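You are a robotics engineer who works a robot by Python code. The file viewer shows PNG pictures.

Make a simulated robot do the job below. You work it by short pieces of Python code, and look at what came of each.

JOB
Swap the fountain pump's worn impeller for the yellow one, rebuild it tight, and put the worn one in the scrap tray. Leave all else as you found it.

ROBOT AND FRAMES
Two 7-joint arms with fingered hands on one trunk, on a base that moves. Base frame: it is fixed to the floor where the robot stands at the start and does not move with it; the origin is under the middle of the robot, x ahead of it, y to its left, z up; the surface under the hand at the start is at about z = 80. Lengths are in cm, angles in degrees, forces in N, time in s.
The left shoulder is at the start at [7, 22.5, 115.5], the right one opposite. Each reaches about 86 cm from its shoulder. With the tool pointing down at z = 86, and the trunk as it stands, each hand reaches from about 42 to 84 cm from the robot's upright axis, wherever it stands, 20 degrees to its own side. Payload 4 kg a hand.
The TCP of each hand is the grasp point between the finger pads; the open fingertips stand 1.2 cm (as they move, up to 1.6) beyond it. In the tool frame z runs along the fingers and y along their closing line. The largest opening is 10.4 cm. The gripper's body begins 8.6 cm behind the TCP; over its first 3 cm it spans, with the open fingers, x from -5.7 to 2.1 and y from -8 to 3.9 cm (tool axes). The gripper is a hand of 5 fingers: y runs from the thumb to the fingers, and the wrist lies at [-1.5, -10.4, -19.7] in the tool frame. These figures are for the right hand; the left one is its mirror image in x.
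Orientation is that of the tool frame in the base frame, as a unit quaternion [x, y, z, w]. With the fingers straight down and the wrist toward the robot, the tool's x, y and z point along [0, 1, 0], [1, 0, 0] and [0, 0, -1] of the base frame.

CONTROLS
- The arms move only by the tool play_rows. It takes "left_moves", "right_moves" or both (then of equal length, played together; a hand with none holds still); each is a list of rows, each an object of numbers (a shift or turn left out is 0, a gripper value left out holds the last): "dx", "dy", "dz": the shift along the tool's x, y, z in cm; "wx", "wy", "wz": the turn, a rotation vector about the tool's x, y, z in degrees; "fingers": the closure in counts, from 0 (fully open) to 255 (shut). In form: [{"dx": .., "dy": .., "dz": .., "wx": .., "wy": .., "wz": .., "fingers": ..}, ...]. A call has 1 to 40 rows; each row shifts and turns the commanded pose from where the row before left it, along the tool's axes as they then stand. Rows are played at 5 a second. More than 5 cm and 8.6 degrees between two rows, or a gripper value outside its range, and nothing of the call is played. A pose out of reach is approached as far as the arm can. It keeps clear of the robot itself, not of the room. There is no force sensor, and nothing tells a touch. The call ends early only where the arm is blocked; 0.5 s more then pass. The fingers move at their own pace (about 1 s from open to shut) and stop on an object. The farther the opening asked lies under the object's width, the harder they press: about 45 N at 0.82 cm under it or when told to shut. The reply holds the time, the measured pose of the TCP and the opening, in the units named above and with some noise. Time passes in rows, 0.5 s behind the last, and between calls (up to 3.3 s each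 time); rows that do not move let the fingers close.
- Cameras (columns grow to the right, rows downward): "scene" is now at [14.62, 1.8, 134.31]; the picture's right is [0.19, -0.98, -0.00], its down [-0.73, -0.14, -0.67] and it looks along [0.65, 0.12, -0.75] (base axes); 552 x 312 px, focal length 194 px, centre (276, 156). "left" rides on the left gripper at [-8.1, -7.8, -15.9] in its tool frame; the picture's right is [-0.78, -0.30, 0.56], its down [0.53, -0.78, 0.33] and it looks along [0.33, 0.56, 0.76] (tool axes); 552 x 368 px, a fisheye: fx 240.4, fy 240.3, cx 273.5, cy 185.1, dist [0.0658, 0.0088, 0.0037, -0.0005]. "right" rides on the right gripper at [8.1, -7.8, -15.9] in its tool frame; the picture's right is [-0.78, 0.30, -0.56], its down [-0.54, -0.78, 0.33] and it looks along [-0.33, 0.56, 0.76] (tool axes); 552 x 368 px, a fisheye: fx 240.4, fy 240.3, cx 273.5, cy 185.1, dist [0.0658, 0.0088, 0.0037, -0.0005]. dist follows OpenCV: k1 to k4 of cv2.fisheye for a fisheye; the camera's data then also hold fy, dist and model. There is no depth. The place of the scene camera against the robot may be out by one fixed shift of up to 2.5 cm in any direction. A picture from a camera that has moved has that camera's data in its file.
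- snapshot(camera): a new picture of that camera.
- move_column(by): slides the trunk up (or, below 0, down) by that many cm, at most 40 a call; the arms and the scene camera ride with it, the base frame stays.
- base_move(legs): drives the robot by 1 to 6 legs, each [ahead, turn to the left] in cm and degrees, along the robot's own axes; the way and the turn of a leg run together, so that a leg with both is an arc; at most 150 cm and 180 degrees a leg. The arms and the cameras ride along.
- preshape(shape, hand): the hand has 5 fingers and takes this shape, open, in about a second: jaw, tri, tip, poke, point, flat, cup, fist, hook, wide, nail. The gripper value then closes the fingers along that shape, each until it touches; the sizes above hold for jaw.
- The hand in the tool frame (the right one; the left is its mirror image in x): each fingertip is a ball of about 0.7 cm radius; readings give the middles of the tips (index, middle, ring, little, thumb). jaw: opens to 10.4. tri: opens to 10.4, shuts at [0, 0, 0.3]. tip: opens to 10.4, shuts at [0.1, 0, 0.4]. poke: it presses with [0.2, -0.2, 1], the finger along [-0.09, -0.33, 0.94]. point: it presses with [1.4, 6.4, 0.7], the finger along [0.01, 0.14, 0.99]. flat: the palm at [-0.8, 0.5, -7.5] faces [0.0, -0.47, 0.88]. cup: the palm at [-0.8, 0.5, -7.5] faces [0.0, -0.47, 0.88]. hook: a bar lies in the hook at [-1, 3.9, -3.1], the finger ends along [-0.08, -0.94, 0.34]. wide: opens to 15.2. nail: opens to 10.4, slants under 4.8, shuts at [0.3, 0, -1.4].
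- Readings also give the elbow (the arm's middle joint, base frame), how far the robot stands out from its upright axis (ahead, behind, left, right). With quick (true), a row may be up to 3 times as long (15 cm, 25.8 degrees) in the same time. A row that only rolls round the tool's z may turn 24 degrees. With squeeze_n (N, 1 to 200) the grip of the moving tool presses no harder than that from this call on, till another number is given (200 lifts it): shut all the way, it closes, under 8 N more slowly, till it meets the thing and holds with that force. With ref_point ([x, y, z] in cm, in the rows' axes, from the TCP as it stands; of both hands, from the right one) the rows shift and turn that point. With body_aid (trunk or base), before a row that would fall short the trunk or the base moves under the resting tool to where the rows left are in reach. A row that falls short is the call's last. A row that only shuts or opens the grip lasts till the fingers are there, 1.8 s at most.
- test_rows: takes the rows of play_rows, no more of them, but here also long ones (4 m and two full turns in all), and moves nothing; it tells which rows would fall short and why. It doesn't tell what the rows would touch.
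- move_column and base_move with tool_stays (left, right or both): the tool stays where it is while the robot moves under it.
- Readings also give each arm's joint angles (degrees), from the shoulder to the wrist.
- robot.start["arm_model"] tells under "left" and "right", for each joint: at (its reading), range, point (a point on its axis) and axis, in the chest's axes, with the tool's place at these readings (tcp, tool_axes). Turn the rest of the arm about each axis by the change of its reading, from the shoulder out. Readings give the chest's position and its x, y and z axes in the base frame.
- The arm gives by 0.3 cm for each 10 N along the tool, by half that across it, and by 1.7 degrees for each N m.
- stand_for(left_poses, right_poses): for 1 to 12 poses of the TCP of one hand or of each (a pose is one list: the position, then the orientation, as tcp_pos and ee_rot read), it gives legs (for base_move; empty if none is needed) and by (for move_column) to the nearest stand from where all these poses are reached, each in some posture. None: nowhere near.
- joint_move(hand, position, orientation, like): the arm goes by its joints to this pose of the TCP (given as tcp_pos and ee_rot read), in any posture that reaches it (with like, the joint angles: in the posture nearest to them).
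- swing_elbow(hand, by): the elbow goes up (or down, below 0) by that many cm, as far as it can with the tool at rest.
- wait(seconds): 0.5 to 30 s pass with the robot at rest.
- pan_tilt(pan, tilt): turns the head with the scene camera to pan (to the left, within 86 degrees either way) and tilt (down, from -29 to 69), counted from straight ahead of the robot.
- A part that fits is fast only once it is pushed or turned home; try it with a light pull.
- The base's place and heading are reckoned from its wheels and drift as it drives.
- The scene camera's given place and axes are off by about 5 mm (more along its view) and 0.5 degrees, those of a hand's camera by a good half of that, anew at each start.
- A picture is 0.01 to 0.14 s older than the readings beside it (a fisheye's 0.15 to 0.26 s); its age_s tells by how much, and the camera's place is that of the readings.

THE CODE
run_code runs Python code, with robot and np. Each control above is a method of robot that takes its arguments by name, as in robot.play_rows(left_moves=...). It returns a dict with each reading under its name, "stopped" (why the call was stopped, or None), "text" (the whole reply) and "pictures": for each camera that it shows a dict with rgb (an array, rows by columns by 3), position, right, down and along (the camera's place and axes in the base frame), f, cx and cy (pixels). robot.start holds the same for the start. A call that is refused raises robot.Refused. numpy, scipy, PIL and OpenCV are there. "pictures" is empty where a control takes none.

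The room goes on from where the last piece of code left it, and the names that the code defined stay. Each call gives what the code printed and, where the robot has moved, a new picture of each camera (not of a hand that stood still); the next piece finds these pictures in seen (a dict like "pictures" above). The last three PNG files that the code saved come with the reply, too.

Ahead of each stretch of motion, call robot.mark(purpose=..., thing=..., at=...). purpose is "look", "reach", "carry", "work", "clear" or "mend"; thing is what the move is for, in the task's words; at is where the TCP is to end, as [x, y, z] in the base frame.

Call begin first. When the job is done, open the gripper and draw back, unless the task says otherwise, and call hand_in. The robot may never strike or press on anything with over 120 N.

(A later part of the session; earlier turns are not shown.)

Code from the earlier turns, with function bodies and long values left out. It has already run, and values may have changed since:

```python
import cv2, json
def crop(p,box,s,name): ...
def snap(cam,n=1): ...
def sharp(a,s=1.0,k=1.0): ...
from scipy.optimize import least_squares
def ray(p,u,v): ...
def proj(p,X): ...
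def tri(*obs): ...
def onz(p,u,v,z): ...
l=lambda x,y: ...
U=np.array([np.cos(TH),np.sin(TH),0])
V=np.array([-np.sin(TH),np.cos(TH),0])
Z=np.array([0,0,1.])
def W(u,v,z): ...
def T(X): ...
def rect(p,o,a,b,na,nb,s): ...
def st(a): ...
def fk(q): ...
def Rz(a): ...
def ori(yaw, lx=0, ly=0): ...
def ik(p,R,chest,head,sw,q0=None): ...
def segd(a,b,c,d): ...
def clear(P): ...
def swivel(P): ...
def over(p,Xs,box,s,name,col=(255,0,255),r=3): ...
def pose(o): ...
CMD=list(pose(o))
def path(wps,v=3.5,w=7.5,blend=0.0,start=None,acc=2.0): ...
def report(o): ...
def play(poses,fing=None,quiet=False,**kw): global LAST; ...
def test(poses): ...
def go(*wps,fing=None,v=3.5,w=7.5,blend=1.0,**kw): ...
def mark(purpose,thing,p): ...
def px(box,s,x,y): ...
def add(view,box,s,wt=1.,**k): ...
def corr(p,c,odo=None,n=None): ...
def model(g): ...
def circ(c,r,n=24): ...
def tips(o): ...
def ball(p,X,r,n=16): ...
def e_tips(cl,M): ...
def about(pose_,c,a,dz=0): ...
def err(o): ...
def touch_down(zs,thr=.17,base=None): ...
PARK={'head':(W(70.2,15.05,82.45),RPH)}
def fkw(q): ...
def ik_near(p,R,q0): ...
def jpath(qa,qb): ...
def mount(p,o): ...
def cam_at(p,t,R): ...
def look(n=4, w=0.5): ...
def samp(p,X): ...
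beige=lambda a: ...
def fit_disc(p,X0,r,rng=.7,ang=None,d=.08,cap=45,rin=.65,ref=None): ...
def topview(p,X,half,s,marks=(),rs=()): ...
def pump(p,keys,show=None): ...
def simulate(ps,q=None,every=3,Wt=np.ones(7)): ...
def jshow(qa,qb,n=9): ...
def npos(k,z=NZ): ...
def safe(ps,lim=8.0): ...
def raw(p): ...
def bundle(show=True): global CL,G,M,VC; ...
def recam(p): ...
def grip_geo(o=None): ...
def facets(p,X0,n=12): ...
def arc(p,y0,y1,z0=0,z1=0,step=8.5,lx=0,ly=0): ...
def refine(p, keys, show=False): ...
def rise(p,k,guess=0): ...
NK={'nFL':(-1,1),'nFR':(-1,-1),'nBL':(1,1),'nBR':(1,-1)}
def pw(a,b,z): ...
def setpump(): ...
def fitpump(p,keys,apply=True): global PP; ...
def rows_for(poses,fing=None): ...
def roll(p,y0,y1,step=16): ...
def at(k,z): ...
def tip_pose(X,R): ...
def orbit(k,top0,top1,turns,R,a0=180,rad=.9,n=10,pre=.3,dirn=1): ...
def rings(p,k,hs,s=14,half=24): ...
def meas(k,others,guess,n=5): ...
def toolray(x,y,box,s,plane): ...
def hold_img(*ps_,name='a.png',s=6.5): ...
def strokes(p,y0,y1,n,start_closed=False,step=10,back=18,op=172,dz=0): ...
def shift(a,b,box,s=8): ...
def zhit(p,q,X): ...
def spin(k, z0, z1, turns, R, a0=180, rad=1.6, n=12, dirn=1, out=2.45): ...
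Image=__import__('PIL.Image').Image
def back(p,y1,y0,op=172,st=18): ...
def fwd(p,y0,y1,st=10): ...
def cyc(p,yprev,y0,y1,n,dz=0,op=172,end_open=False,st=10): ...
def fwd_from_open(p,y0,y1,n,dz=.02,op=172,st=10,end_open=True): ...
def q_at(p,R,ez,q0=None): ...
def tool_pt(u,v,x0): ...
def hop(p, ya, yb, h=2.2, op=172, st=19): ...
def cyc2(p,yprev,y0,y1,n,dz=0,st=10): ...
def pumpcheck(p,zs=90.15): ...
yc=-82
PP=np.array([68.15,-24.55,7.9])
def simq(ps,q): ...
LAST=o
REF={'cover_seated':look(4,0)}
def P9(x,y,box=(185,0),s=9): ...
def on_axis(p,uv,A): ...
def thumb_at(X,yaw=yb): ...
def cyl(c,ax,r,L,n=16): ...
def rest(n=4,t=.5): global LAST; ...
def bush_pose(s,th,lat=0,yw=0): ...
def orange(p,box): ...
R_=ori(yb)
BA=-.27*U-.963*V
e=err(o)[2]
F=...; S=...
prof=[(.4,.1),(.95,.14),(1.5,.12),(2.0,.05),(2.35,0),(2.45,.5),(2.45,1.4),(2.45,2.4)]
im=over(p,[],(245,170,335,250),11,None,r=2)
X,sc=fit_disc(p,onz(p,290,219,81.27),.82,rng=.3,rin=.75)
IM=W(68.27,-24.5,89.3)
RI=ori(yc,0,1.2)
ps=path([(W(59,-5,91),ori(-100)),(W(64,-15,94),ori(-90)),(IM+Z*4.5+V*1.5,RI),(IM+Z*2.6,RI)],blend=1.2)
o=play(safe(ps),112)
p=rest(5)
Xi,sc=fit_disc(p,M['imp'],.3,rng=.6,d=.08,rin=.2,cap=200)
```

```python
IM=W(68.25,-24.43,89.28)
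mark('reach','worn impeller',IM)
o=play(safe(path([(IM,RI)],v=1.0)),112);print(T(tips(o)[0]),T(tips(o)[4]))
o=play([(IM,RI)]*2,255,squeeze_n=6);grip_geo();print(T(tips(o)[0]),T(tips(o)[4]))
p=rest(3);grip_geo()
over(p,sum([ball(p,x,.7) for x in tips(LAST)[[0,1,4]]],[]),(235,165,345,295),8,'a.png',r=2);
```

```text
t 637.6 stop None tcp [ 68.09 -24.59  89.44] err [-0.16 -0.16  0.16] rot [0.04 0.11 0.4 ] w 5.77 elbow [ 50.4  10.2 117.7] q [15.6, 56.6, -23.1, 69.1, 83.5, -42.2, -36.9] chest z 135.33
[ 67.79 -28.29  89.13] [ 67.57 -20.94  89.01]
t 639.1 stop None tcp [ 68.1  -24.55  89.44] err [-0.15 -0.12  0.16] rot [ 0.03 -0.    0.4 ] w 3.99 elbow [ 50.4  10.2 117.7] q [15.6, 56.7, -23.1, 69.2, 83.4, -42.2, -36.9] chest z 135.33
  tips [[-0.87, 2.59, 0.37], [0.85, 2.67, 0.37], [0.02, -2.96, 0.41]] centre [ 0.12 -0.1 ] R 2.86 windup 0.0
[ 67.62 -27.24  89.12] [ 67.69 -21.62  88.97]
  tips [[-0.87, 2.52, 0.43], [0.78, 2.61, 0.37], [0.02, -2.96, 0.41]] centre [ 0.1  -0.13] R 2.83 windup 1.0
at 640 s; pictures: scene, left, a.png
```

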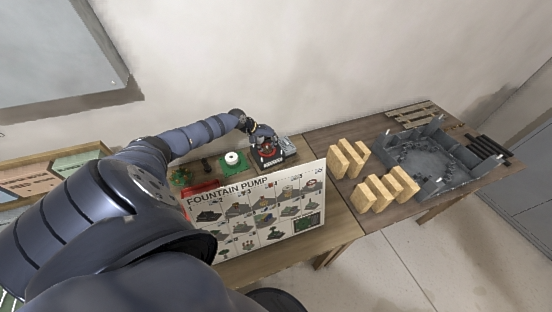

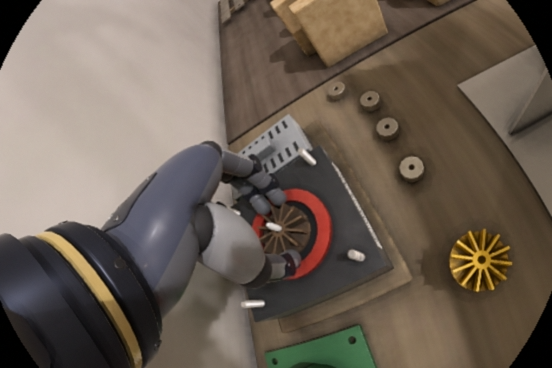

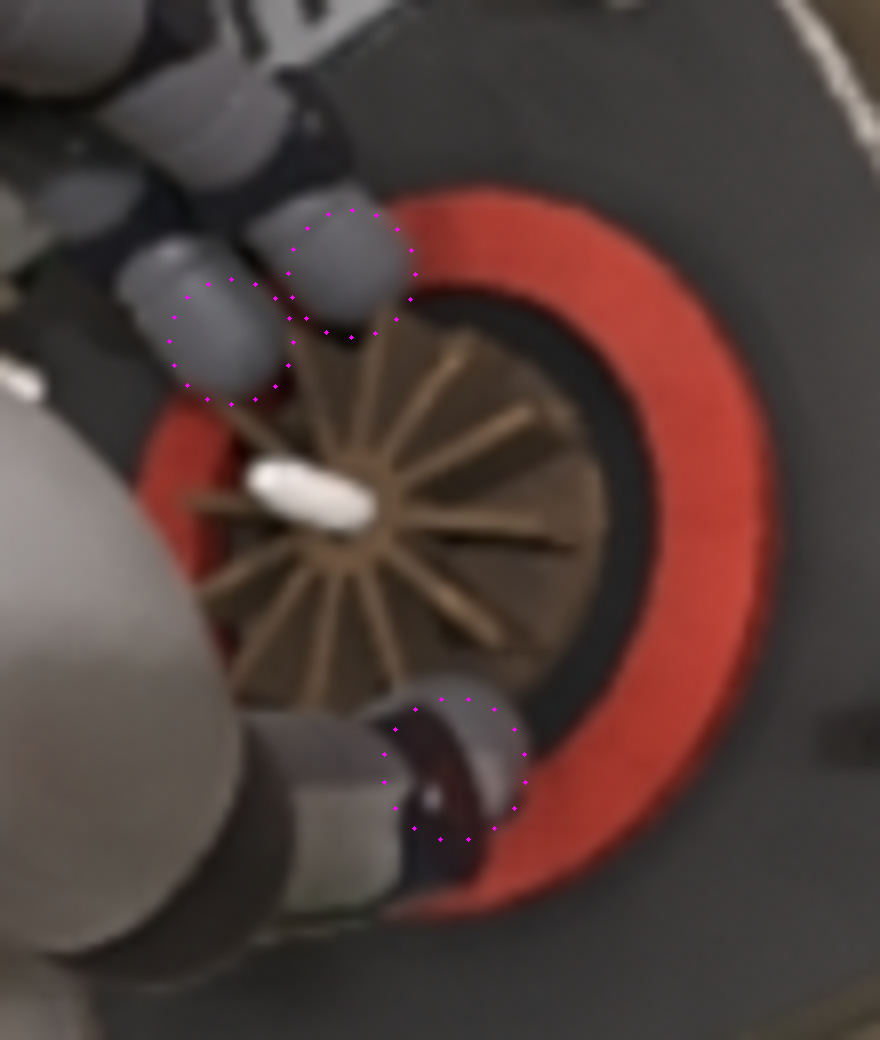

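```python
IM=W(68.3,-24.42,88.75)
o=play([(IM+Z*.25,RI),(IM,RI)],255);grip_geo();print(T(tips(o)[0]),T(tips(o)[1]),T(tips(o)[4]))
p=rest(3);grip_geo();REF['worn_grip']=p
over(p,sum([ball(p,x,.7) for x in tips(LAST)[[0,1,4]]],[]),(235,165,345,295),8,'a.png',r=2);
```

```text
t 640.3 stop None tcp [ 68.19 -24.56  89.23] err [-0.11 -0.14  0.48] rot [ 0.03 -0.    0.4 ] w 3.85 elbow [ 50.4  10.3 117.6] q [15.9, 56.2, -23.0, 68.5, 83.6, -42.1, -37.6] chest z 135.34
  tips [[-0.87, 2.52, 0.43], [0.78, 2.61, 0.37], [0.02, -2.96, 0.41]] centre [ 0.1  -0.13] R 2.83 windup 1.0
[ 67.7  -27.19  88.85] [ 69.35 -27.03  88.91] [ 67.78 -21.64  88.76]
  tips [[-0.87, 2.52, 0.43], [0.78, 2.61, 0.37], [0.02, -2.96, 0.41]] centre [ 0.1  -0.13] R 2.83 windup 1.0
at 641 s; pictures: scene, a.png
```

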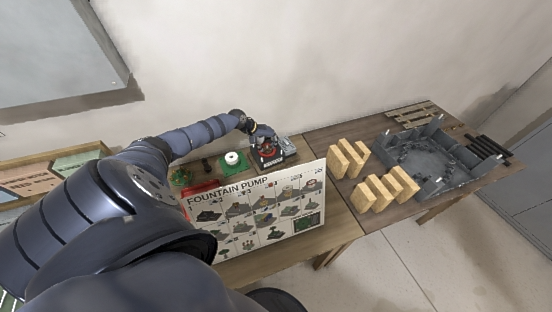

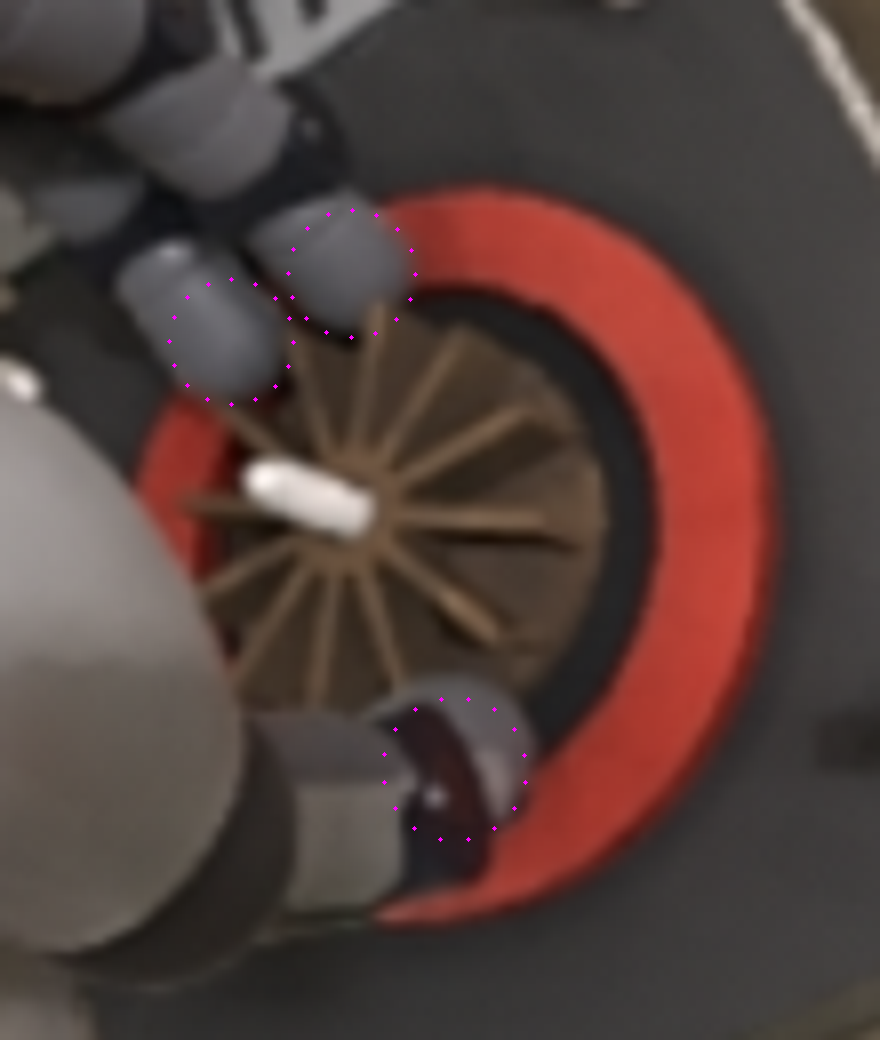

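```python
PWn=W(61.5,-12,85.2)
mark('carry','worn impeller',IM+Z*2.5)
o=play([(IM+Z*z,RI) for z in (.45,.9,1.4,1.95,2.5)],255);grip_geo()
p1=rest(3);grip_geo()
Image.fromarray(np.hstack([over(x,[],(240,175,335,290),6,None) for x in (REF['worn_grip'],p1)])).save('a.png')
```

```text
t 642.1 stop None tcp [ 68.27 -24.49  91.42] err [-0.03 -0.07  0.17] rot [0.15 0.11 0.4 ] w 3.81 elbow [ 51.2  11.1 118.7] q [15.4, 58.8, -22.5, 72.1, 83.0, -43.5, -34.0] chest z 135.24
  tips [[-0.87, 2.52, 0.43], [0.78, 2.61, 0.37], [-0.09, -2.88, 0.31]] centre [ 0.1 -0.1] R 2.79 windup -0.0
  tips [[-0.87, 2.52, 0.43], [0.78, 2.61, 0.37], [-0.09, -2.88, 0.31]] centre [ 0.1 -0.1] R 2.79 windup -0.0
at 643 s; pictures: scene, left, a.png
```

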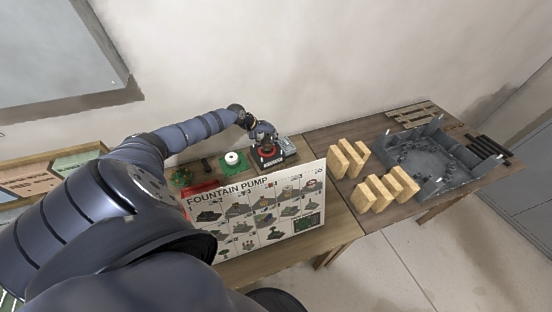

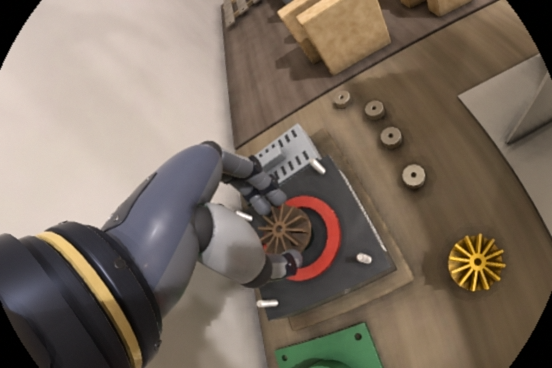

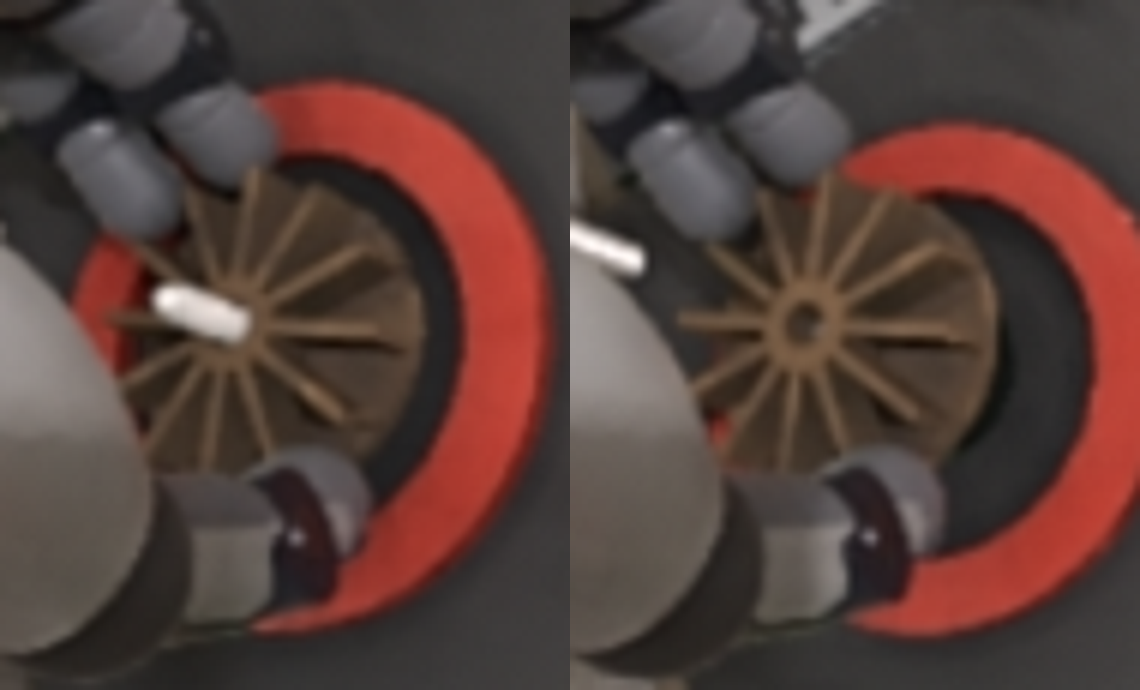

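```python
o=play([(IM+Z*z,RI) for z in (3.2,4.1,5.0,5.8)],255);grip_geo()
p2=rest(3);grip_geo()
print(shift(p1,p2,(268,218,292,242)),shift(REF['worn_grip'],p1,(283,220,298,244)))
Image.fromarray(np.hstack([over(x,[],(240,175,335,290),6,None) for x in (p1,p2)])).save('a.png')
```

```text
t 643.9 stop None tcp [ 68.15 -24.66  94.8 ] err [-0.15 -0.24  0.25] rot [0.15 0.11 0.4 ] w 3.78 elbow [ 51.5  12.  120.2] q [15.3, 62.3, -21.5, 76.9, 82.7, -45.6, -29.6] chest z 135.24
  tips [[-0.87, 2.52, 0.43], [0.78, 2.61, 0.37], [0.09, -2.89, 0.35]] centre [ 0.1 -0.1] R 2.79 windup 1.0
  tips [[-0.87, 2.52, 0.43], [0.78, 2.61, 0.37], [0.09, -2.89, 0.35]] centre [ 0.1 -0.1] R 2.79 windup 1.0
(array([-0.62,  0.62]), 0.904) (array([0.88, 0.  ]), 0.969)
at 644 s; pictures: scene, left, a.png
```

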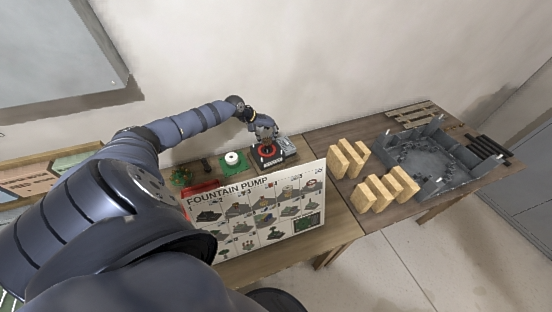

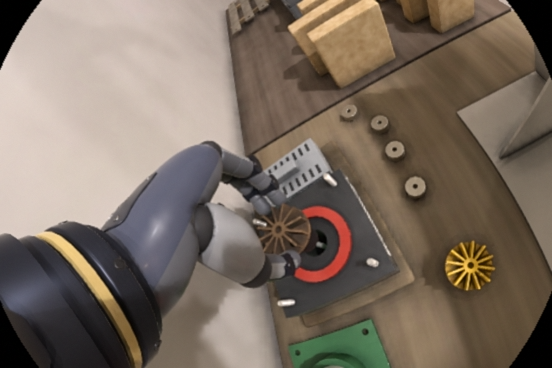

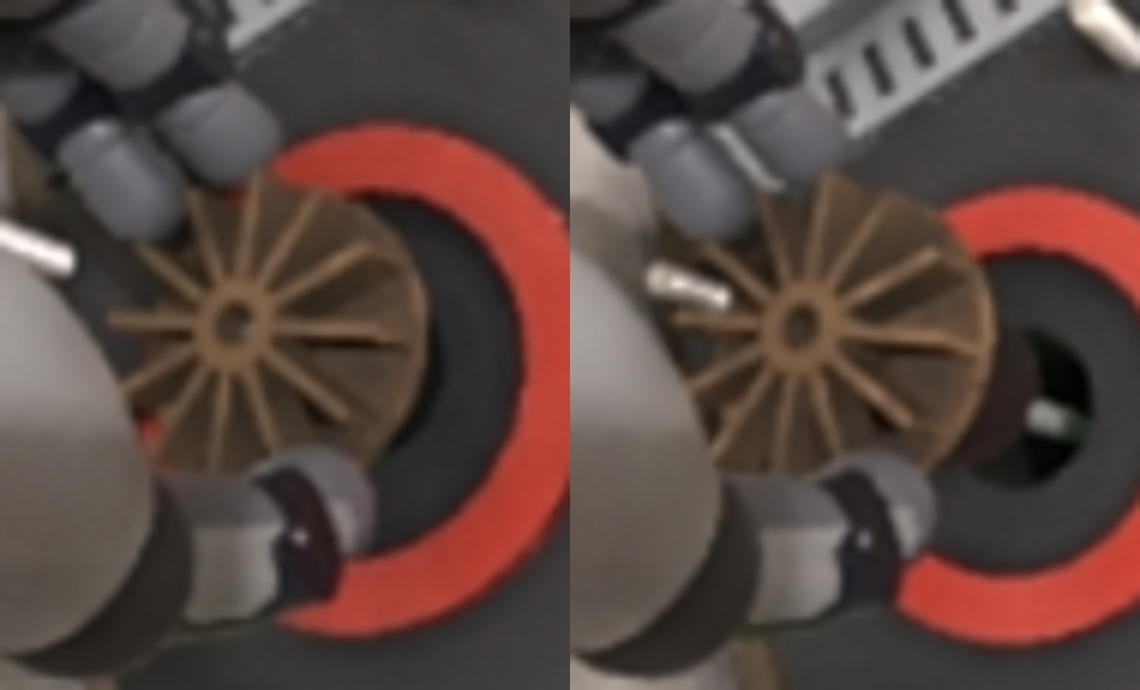

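```python
PWn=W(61.5,-12,85.4)
mark('carry','worn impeller',PWn)
ps=[(IM+Z*z,RI) for z in (6.5,7.3)]
ps+=path([(IM+Z*8.2,RI),(W(66.5,-17,96.5),RI),(W(62,-12.5,91.5),RI),(PWn+Z*3,RI),(PWn+Z*1.2,RI)],start=ps[-1],v=3,blend=.8)
print(simulate(ps,every=2))
o=play(safe(ps),255);grip_geo()
p3=rest(3);print(shift(p2,p3,(268,218,292,242)))
Image.fromarray(np.hstack([over(x,[],(240,175,335,290),6,None) for x in (p2,p3)])).save('a.png')
```

```text
[ 68.3 -24.4  95.2] e 0.01 clr 15.7 elbow [ 52.  12. 121.] [ 15.  63. -21.  77.  84. -46. -30.]
[ 68.1 -23.8  96.7] e 0.0 clr 16.8 elbow [ 52.  13. 122.] [ 13.  65. -20.  80.  85. -46. -29.]
[ 66.9 -18.8  96.6] e 0.0 clr 20.7 elbow [ 52.  18. 126.] [ -5.  75. -13.  87.  94. -37. -30.]
[ 64.5 -15.   94.3] e 0.01 clr 21.1 elbow [ 52.  19. 130.] [-27.  81.  -4.  92. 104. -25. -35.]
[ 62.  -12.5  90.5] e 0.0 clr 18.2 elbow [ 51.  21. 129.] [-34.  79.  -3.  94. 103. -18. -38.]
[ 61.5 -12.   86.6] e 0.0 clr 15.5 elbow [ 50.  21. 125.] [-26.  71. -10.  89. 100. -20. -41.]
(array([-25.51,  71.23,  -9.96,  89.22,  99.69, -20.29, -41.26]), np.float64(15.5021148439382))
t 647.0 stop None tcp [ 61.53 -12.14  86.66] err [ 0.03 -0.14  0.06] rot [0.16 0.22 0.29] w 3.87 elbow [ 50.2  20.5 125.6] q [-24.5, 73.3, -13.0, 89.6, 101.6, -18.2, -40.9] chest z 135.22
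  tips [[-0.84, 2.5, 0.4], [0.78, 2.61, 0.37], [-0.12, -2.92, 0.41]] centre [ 0.15 -0.13] R 2.81 windup -1.0
(array([ 0.12, -0.38]), 0.904)
at 647 s; pictures: scene, left, a.png
```

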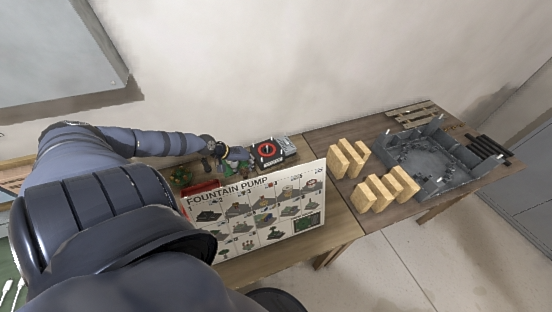

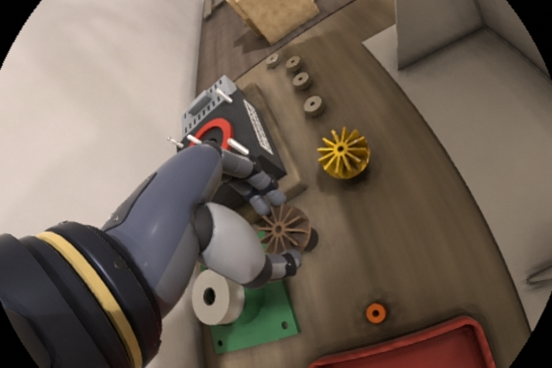

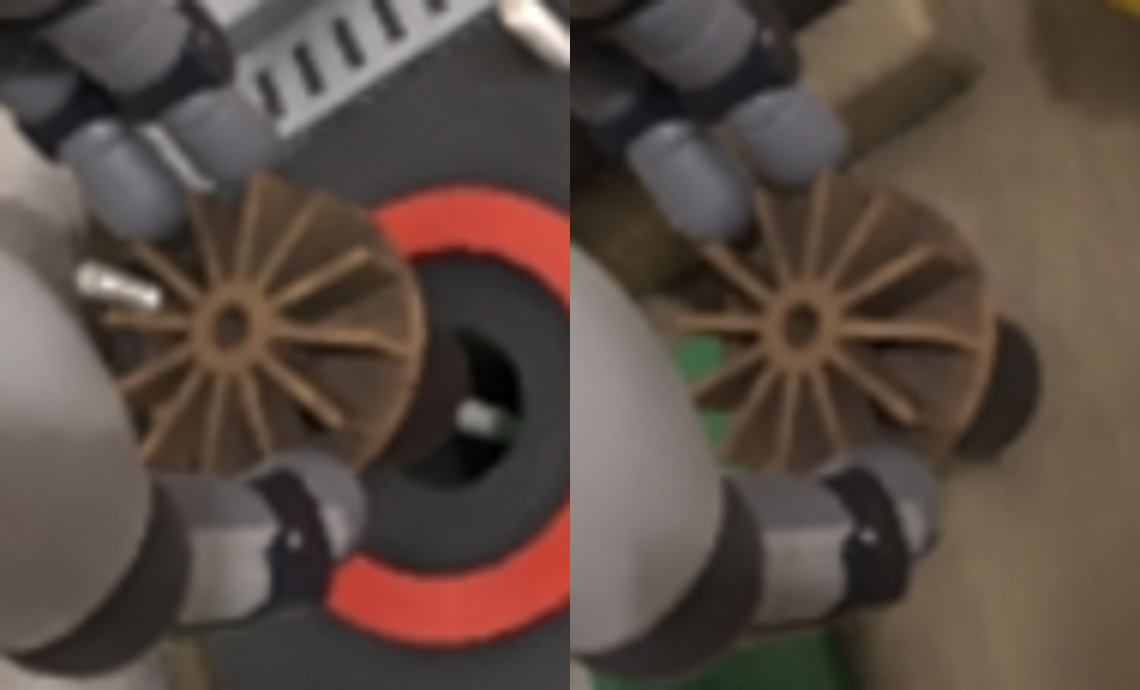

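```python
PWn=W(61.5,-12,85.25)
o=play([(PWn+Z*z,RI) for z in (.8,.35,0)],255)
p4=rest(3);report(LAST);print(shift(p3,p4,(268,218,292,242)))
Image.fromarray(np.hstack([over(x,[],(240,175,335,290),6,None) for x in (p3,p4)])).save('a.png')
```

```text
t 648.4 stop None tcp [ 61.48 -12.09  85.33] err [-0.02 -0.09  0.08] rot [0.04 0.11 0.4 ] w 3.91 elbow [ 49.8  20.7 123.8] q [-22.0, 70.4, -14.2, 87.4, 100.5, -19.4, -42.6] chest z 135.14
t 648.9 stop None tcp [ 61.48 -12.08  85.3 ] err [-0.02 -0.08  0.05] rot [0.04 0.11 0.4 ] w 3.91 elbow [ 49.8  20.7 123.8] q [-22.0, 70.4, -14.2, 87.4, 100.5, -19.3, -42.5] chest z 135.13
(array([-0.38,  0.  ]), 0.977)
at 649 s; pictures: scene, left, a.png
```

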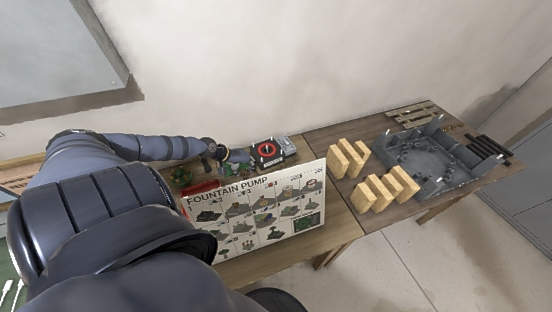

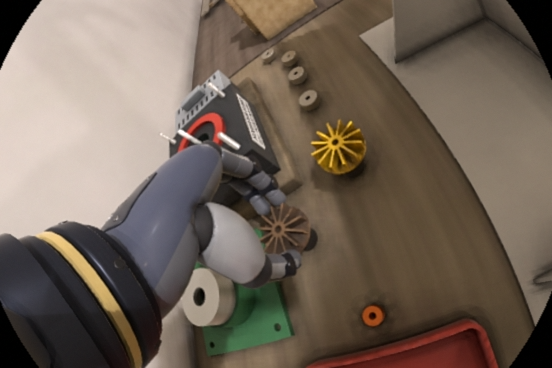

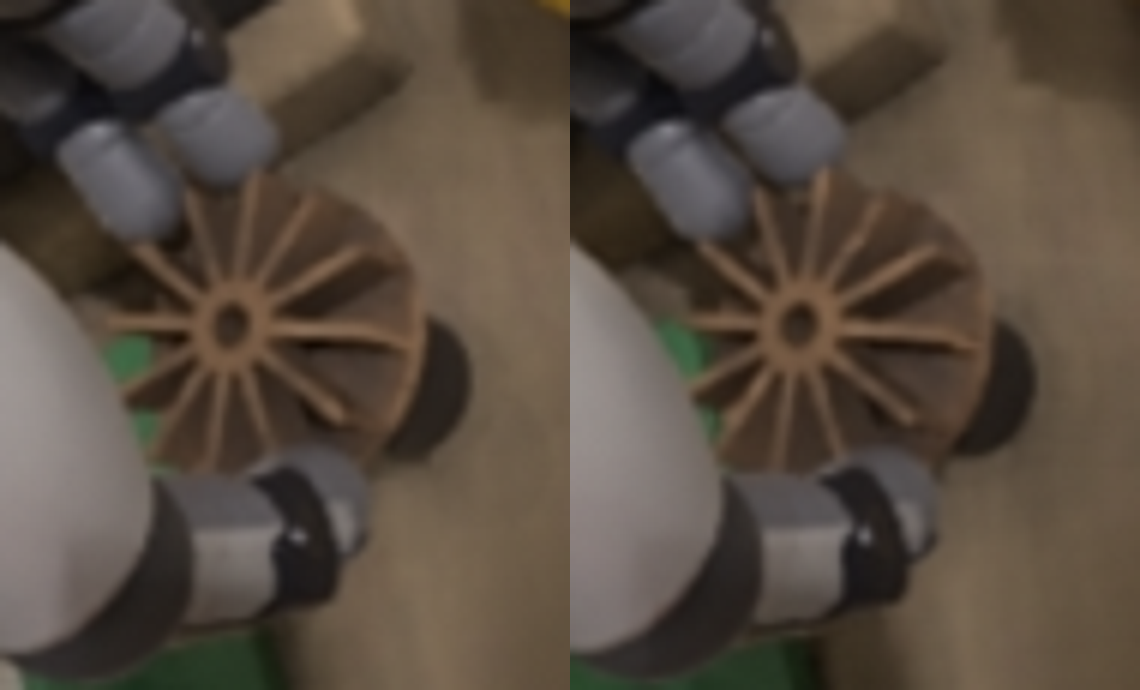

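```python
PARK['worn']=(CMD[0].copy(),RI,pose(LAST)[0].copy())
mark('clear','worn impeller',PWn+Z*3)
o=play([(PWn,RI)],115,quiet=True)
YI=W(54.55,-17.1,85.05)
mark('reach','yellow impeller',YI)
ps=path([(PWn+Z*3.4,RI),(YI+Z*3.6,RI),(YI+Z*2.0,RI)],v=2.6,blend=.6)
print(simulate(ps,every=2))
o=play(safe(ps),112)
p=rest(4);report(LAST)
Xi,sc=fit_disc(p,M['imp'],.3,rng=.6,d=.08,rin=.2,cap=200);print(T(Xi),sc)
over(p,circ(Xi,2.25,36)+cyl(Xi-Z*3.3,Z,1.15,3.7),(240,175,350,290),8,'a.png',r=2);
```

```text
[ 61.5 -12.   86.4] e 0.0 clr 15.6 elbow [ 50.  21. 125.] [-24.  72. -13.  89. 102. -19. -43.]
[ 59.7 -13.3  88.6] e 0.0 clr 16.5 elbow [ 51.  20. 128.] [-24.  79. -17.  96.  93. -13. -27.]
[ 56.  -16.   88.6] e 0.0 clr 13.5 elbow [ 50.  20. 126.] [-21.  74. -16. 102.  64. -19.  -1.]
[ 54.6 -17.1  87. ] e 0.0 clr 11.6 elbow [ 49.  20. 123.] [-18.  68. -17. 101.  58. -23.   0.]
(array([-18.47,  68.32, -17.38, 101.32,  58.39, -22.74,   0.37]), np.float64(11.55127048415465))
t 652.3 stop None tcp [ 54.54 -17.17  87.11] err [-0.01 -0.07  0.06] rot [0.15 0.11 0.4 ] w 5.72 elbow [ 49.5  19.7 122.7] q [-17.9, 68.5, -17.9, 101.5, 57.4, -23.0, 1.9] chest z 135.21
t 652.8 stop None tcp [ 54.55 -17.25  87.29] err [ 0.   -0.15  0.24] rot [0.15 0.11 0.4 ] w 5.72 elbow [ 49.3  19.9 122.5] q [-17.9, 68.5, -17.8, 101.6, 57.3, -23.1, 2.0] chest z 135.21
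[ 54.58 -17.19  85.19] 10.477247451197655
at 653 s; pictures: scene, left, a.png
```

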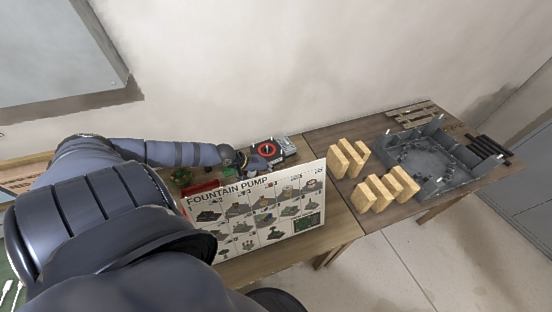

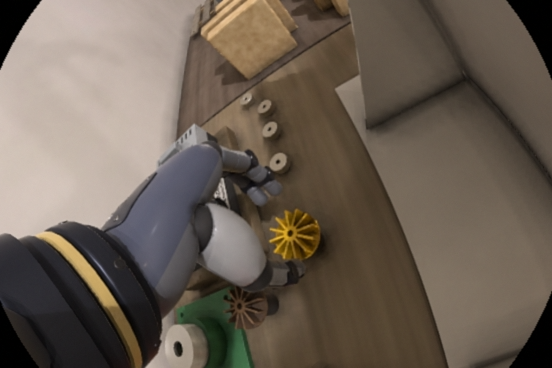

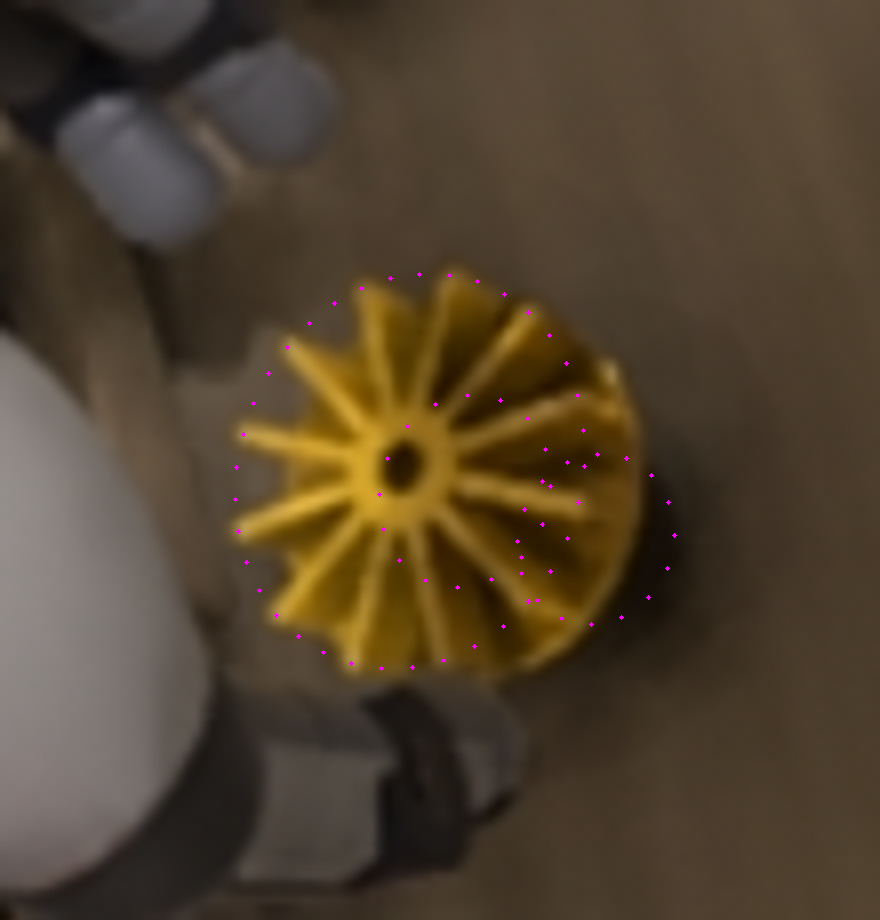

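```python
def vane_phase(p,X,r=1.7):
    th=np.radians(np.arange(0,360,1.));D_=np.cos(th)[:,None]*U+np.sin(th)[:,None]*V
    g=np.mean([samp(p,X+D_*rr).sum(1) for rr in (r-.3,r,r+.3)],0);z=((g-g.mean())*np.exp(12j*th)).mean();return round(np.degrees(np.angle(z))/12,1),round(abs(z),1)
ph=vane_phase(p,Xi);print(ph,'hand',yc,'rel',(ph[0]-yc+15)%30-15)
t,R=p2['tcp'];Xw=onz(p1,279,229,p1['tcp'][0][2]-.2);phw=vane_phase(p1,Xw);print(T(Xw),phw,'rel',(phw[0]-yc+15)%30-15)
```

```text
(np.float64(-0.9), np.float64(34.9)) hand -82 rel -8.900000000000006
[ 68.23 -24.37  91.2 ] (np.float64(7.8), np.float64(20.8)) rel -0.20000000000000284
at 653 s; pictures: none, as the robot has not moved
```

```python
yi=-91;RY=ori(yi,0,0.6)
YI=W(54.56,-17.1,84.92)
mark('reach','yellow impeller',YI)
o=play(safe(path([(YI,RY)],v=1.0,w=4)),112)
o=play([(YI,RY)]*2,255,squeeze_n=6);grip_geo();print(T(tips(o)[0]),T(tips(o)[1]),T(tips(o)[4]))
p=rest(4);grip_geo();REF['yel_grip']=p
Xi,sc=fit_disc(p,M['imp'],.3,rng=.6,d=.08,rin=.2,cap=200);print(T(Xi),sc)
over(p,circ(Xi,2.25,36)+cyl(Xi-Z*3.3,Z,1.15,3.7),(240,175,350,290),8,'a.png',r=2);
```

```text
t 653.8 stop None tcp [ 54.45 -17.22  85.07] err [-0.11 -0.12  0.15] rot [ 0.   -0.16  0.13] w 5.72 elbow [ 50.5  18.1 122.8] q [-7.1, 69.9, -31.6, 95.0, 79.1, -19.4, -24.3] chest z 135.32
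t 655.5 stop None tcp [ 54.46 -17.21  85.08] err [-0.1  -0.11  0.16] rot [-0.13 -0.26  0.25] w 3.94 elbow [ 50.5  18.1 122.8] q [-7.2, 69.9, -31.5, 95.1, 79.1, -19.4, -24.2] chest z 135.32
  tips [[-0.85, 2.47, 0.38], [0.88, 2.66, 0.49], [0.11, -2.89, 0.34]] centre [ 0.31 -0.09] R 2.81 windup 1.0
[ 53.58 -19.67  84.73] [ 55.3  -19.89  84.63] [ 54.61 -14.32  84.7 ]
  tips [[-0.91, 2.62, 0.33], [0.88, 2.66, 0.49], [0.11, -2.89, 0.34]] centre [ 0.05 -0.05] R 2.84 windup 1.0
[ 54.52 -17.18  85.19] 10.239230791459871
at 656 s; pictures: scene, left, a.png
```

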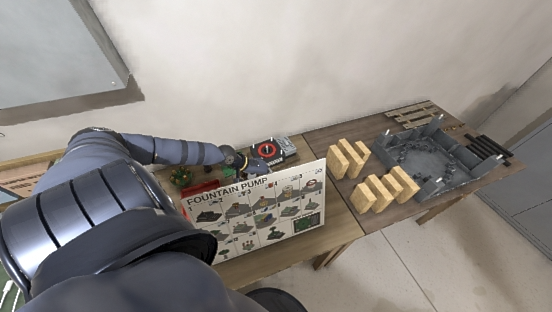

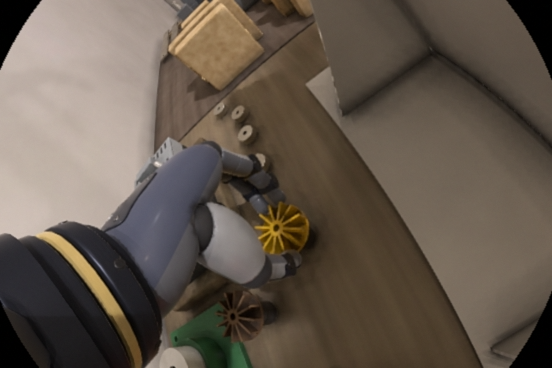

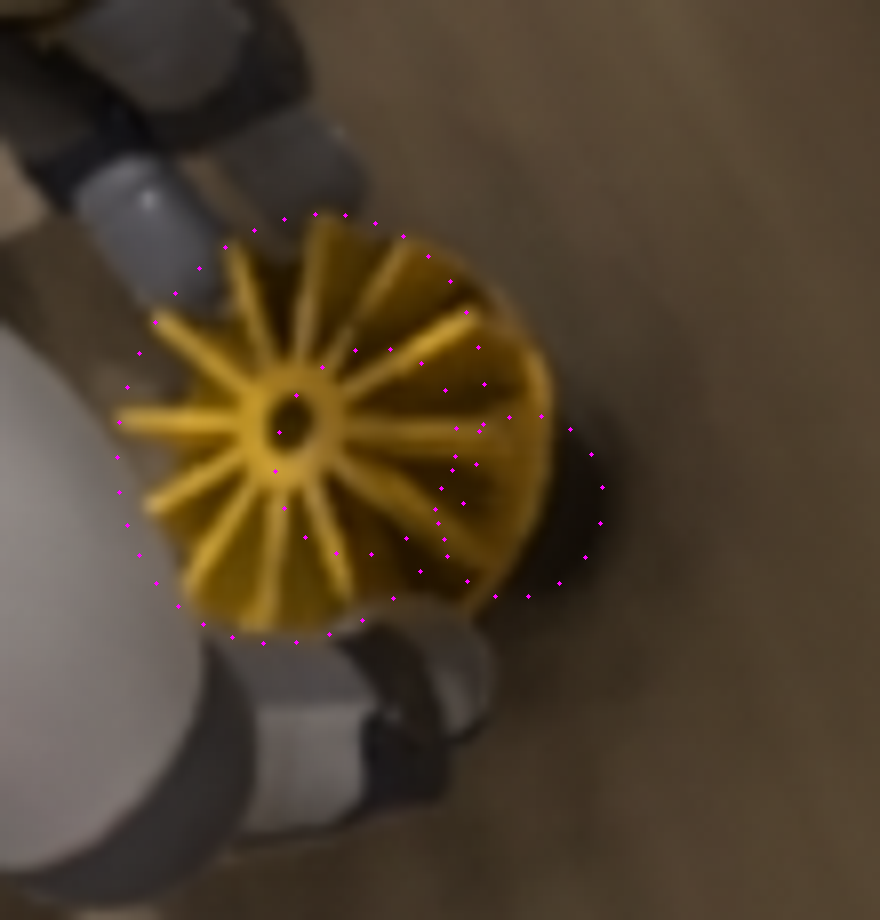

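```python
t,R=REF['yel_grip']['tcp'];YT=R.T@(Xi-t);YAX=R.T@Z;print('in tool',YT,YAX)
SH=W(68.2,-24.48,90.6)
H=np.r_[SH[:2],96.45]-W(.06,.03,0)
mark('carry','yellow impeller',H-Z*7.3)
ps=path([(YI+Z*3.5,RY),(W(56,-20.5,93),RY),(W(60,-23.5,96.7),RY),(H+Z*.3-U*1,RY),(H,RY)],v=2.8,blend=.8)
print(simulate(ps,every=2))
o=play(safe(ps),255);grip_geo()
p=rest(5);report(LAST);print(shift(REF['yel_grip'],p,(266,218,290,242)),shift(REF['yel_grip'],p,(296,215,314,245)))
t,R=p['tcp'];top=t+R@YT;axy=R@YAX;print('top',T(top),'bottom',T(top-axy*5.14))
over(p,circ(top,2.25,36)+circ(top-axy*5.14,1.15)+[SH,SH-Z*1,SH-Z*2,SH-Z*3]+circ(np.r_[SH[:2],87.6],1.35)+[at(x,90.0) for x in NK],(240,165,390,310),7,'a.png',r=2);
```

```text
in tool [ 0.06 -0.01 -0.12] [ 0.    0.01 -1.  ]
[ 54.6 -17.1  86.2] e 0.0 clr 13.2 elbow [ 51.  18. 124.] [ -8.  72. -31.  97.  80. -19. -23.]
[ 55.3 -18.9  90.9] e 0.0 clr 15.3 elbow [ 52.  18. 126.] [ -6.  76. -28. 101.  79. -24. -17.]
[ 57.6 -21.7  94.5] e 0.0 clr 18.1 elbow [ 52.  17. 126.] [  2.  75. -27.  99.  83. -32. -20.]
[ 61.6 -23.7  96.7] e 0.01 clr 19.2 elbow [ 53.  15. 124.] [ 10.  71. -26.  92.  88. -41. -28.]
[ 66.9 -24.4  96.7] e 0.0 clr 17.2 elbow [ 53.  12. 122.] [ 18.  66. -25.  78.  91. -49. -40.]
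[ 68.1 -24.5  96.4] e 0.0 clr 16.7 elbow [ 53.  11. 122.] [ 20.  64. -25.  74.  92. -51. -43.]
(array([ 20.39,  64.07, -25.45,  74.21,  92.03, -50.52, -42.65]), np.float64(13.243157063771687))
t 658.5 stop None tcp [ 67.91 -24.8   96.54] err [-0.23 -0.29  0.09] rot [-0.11 -0.15  0.24] w 3.89 elbow [ 52.6  11.1 121.2] q [20.5, 63.7, -25.1, 74.2, 91.4, -50.7, -42.3] chest z 135.32
  tips [[-0.92, 2.47, 0.46], [0.76, 2.61, 0.35], [0.11, -2.89, 0.34]] centre [ 0.14 -0.11] R 2.78 windup 2.0
t 659.0 stop None tcp [ 67.89 -24.8   96.51] err [-0.25 -0.29  0.06] rot [-0.13 -0.26  0.25] w 3.89 elbow [ 52.6  11.1 121.2] q [20.4, 63.8, -25.1, 74.3, 91.3, -50.5, -42.2] chest z 135.32
(array([0.38, 0.12]), 0.815) (array([ 0.12, -0.38]), 0.829)
top [ 67.94 -24.79  96.63] bottom [ 67.94 -24.79  91.49]
at 659 s; pictures: scene, left, a.png
```

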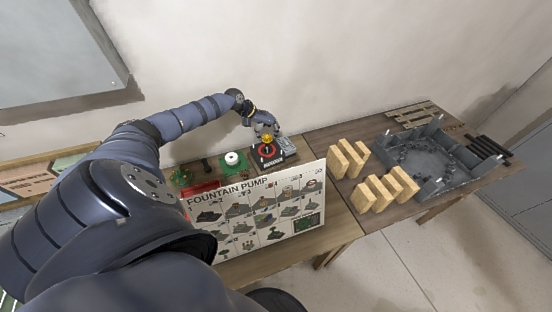

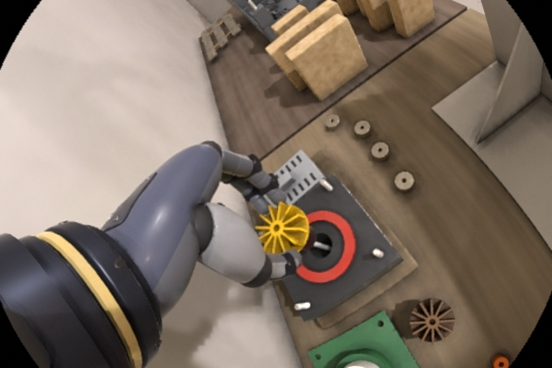

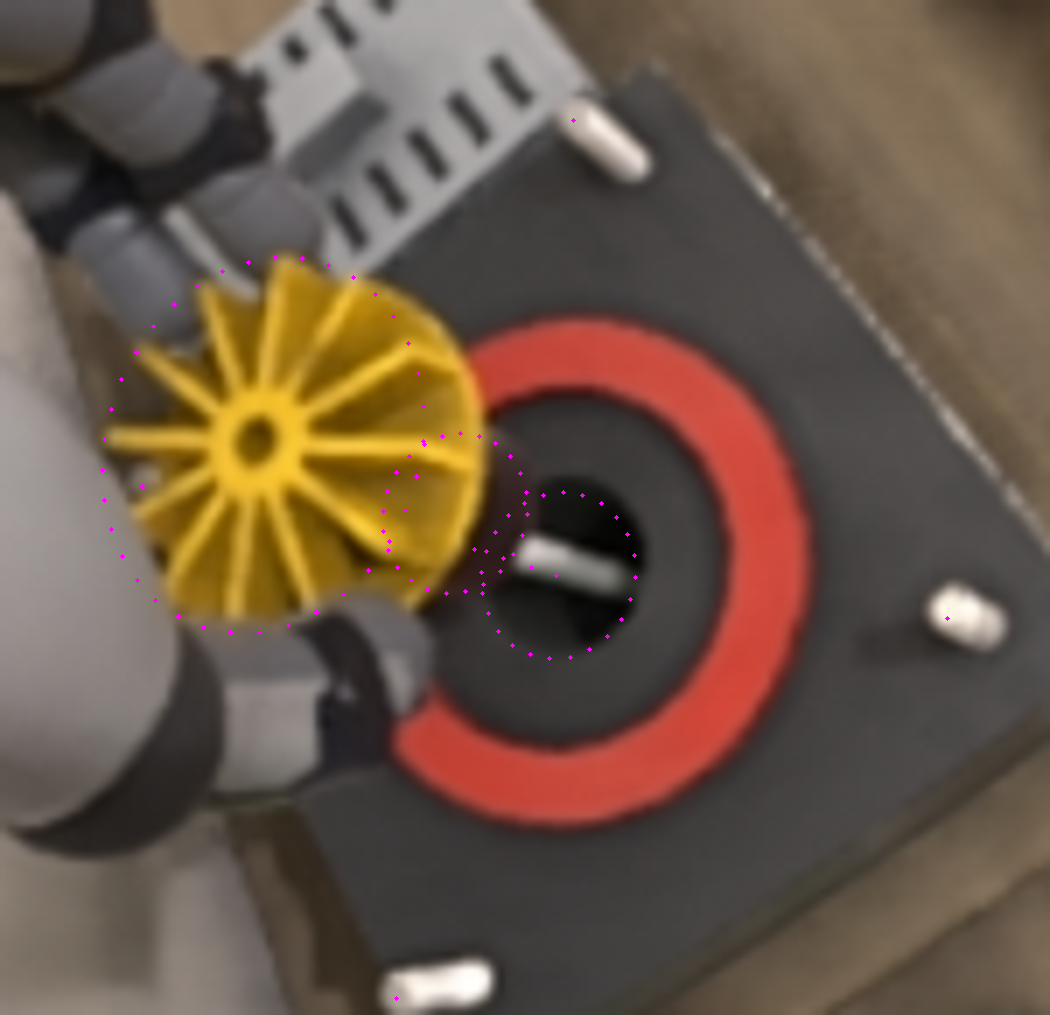

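```python
def fit_circle(p,X0,r0,ang=None,dr=.3,sign=0,w=None):
    # radial edge search, then a circle fit (centre, radius) on the plane of X0
    th=np.radians(np.arange(0,360,6.) if ang is None else ang);D_=np.cos(th)[:,None]*U+np.sin(th)[:,None]*V;X=np.array(X0,float);r=r0
    for it in range(3):
        rr=np.arange(r-dr,r+dr,.01);A_=samp(p,X+D_[:,None]*rr[None,:,None]);g=np.gradient(cv2.GaussianBlur(A_.astype(np.float32),(9,1),2),axis=1)
        g=np.linalg.norm(g,axis=-1) if w is None else np.maximum(g@np.array(w),0)
        ww=np.maximum(g-.6*g.max(1,keepdims=True),1e-9);e=(ww*rr).sum(1)/ww.sum(1);E=X+D_*e[:,None]
        s=least_squares(lambda x:np.r_[(np.linalg.norm(E[:,:2]-x[:2],axis=1)-x[2])/.03,(x[2]-r0)/(.02 if sign else .5)],np.r_[X[:2],r],loss='cauchy');X[:2]=s.x[:2];r=s.x[2];dr*=.7
    return X,r,np.median(np.abs(s.fun))*.03
def axis_line(p,X,z0,z1,half=.45):
    # lateral offset (across the view) of a bright upright rod near X
    d=X-p['position'];d[2]=0;d/=np.linalg.norm(d);n=np.cross(Z,d);zs=np.linspace(z0,z1,12);ls=np.linspace(-half,half,61)
    g=samp(p,np.r_[X[:2],0]+zs[:,None,None]*Z+ls[None,:,None]*n).sum(-1);g=np.maximum(g-(g.min(1,keepdims=True)*.6+g.max(1,keepdims=True)*.4),0)>0
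    return (g*ls).sum()/g.sum(),T(n)[:2],g.sum(1).mean()*(ls[1]-ls[0])
for nm,z,r0,ang in (('well',87.6,1.42,np.arange(100,330,5.)),('ring in',88.0,2.9,np.arange(90,300,5.)),('ring out',88.0,4.03,np.arange(90,300,5.))):
    X,r,e=fit_circle(p,np.r_[SH[:2],z],r0,ang);print(nm,T(X),round(r,2),round(e,3))
print('shaft',axis_line(p,SH,86.3,88.0))
for kk in ('nFL','nFR','nBL'): print(kk,T(M[kk]),axis_line(p,M[kk],88,89.7,.6))
for nm,xy in (('nFL',(952,607)),('nFR',(578,116)),('nBL',(400,992))): print(nm,T(onz(p,*P9(*xy,(240,165),7),90.05)))
im=over(p,[],(285,215,345,275),16,None);Image.fromarray(np.clip(255*(im/255.)**.55,0,255).astype(np.uint8)).save('a.png')
```

```text
well [ 68.3  -24.62  87.6 ] 1.63 0.026
ring in [ 68.06 -24.51  88.  ] 2.95 0.009
ring out [ 68.03 -24.5   88.  ] 4.04 0.012
shaft (np.float64(-0.2017114914425428), array([0.7 , 0.72]), np.float64(0.5112500000000005))
nFL [ 62.72 -20.45  90.19] (np.float64(-0.1434042553191489), array([0.82, 0.57]), np.float64(0.6266666666666671))
nFR [ 64.05 -29.98  90.19] (np.float64(-0.13648648648648645), array([0.96, 0.29]), np.float64(0.6166666666666671))
nBL [ 72.25 -19.12  90.19] (np.float64(-0.0664397905759162), array([0.22, 0.98]), np.float64(0.6366666666666672))
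nFL [ 62.59 -20.53  90.05]
nFR [ 63.94 -29.96  90.05]
nBL [ 72.13 -19.17  90.05]
at 659 s; pictures: a.png
```

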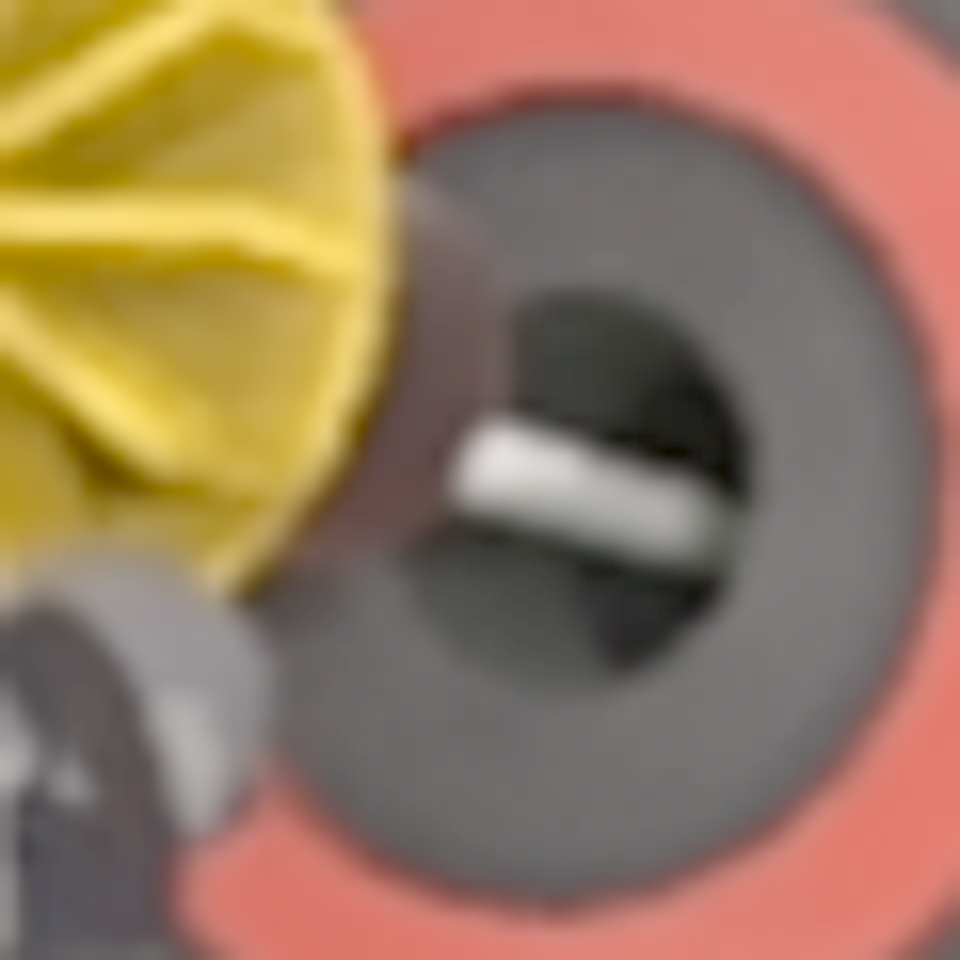

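```python
def studs_shift(p,keys=('nFL','nFR','nBL'),z0=88,z1=89.7):
    A_=[];b_=[]
    for kk in keys:
        l,n,w_=axis_line(p,M[kk],z0,z1,.6)
        if .45<w_<.8: A_.append(n);b_.append(l)
    d=np.linalg.lstsq(np.array(A_),np.array(b_),rcond=None)[0];return d,np.array(A_)@d-b_
H=H+W(.12,.18,-.6)
o=play([(H,RY)],255)
p=rest(5);report(LAST);d,r_=studs_shift(p);print('pump',PP[:2]+d,r_)
t,R=p['tcp'];top=t+R@YT;axy=R@YAX;print('top',T(top),'bottom',T(top-axy*5.14))
print(shift(REF['yel_grip'],p,(266,218,290,242)))
im=over(p,circ(top-axy*5.14,1.2,36)+[W(*(PP[:2]+d),z) for z in (90.6,89.6,88.6,87.6)],(285,205,345,275),14,None,r=2);Image.fromarray(np.clip(255*(im/255.)**.55,0,255).astype(np.uint8)).save('a.png')
g=REF['yel_grip'];t0,R0=g['tcp'];im=over(g,circ(t0+R0@(YT-YAX*5.14),1.2,36),(285,205,345,275),14,None,r=2);Image.fromarray(np.clip(255*(im/255.)**.45,0,255).astype(np.uint8)).save('b.png')
```

```text
t 659.7 stop None tcp [ 68.18 -24.63  95.89] err [-0.08 -0.3   0.04] rot [-0.13 -0.26  0.25] w 3.89 elbow [ 52.3  11.1 121.4] q [20.2, 63.2, -25.1, 73.3, 91.5, -50.3, -43.3] chest z 135.32
t 660.2 stop None tcp [ 68.17 -24.62  95.88] err [-0.09 -0.29  0.03] rot [-0.13 -0.26  0.25] w 3.89 elbow [ 52.3  11.1 121.4] q [20.2, 63.2, -25.1, 73.3, 91.5, -50.3, -43.2] chest z 135.32
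pump [ 68.16 -24.56] [ 0.01 -0.   -0.  ]
top [ 68.22 -24.61  96.  ] bottom [ 68.22 -24.61  90.86]
(array([0.38, 0.12]), 0.813)
at 660 s; pictures: scene, left, a.png, b.png
```

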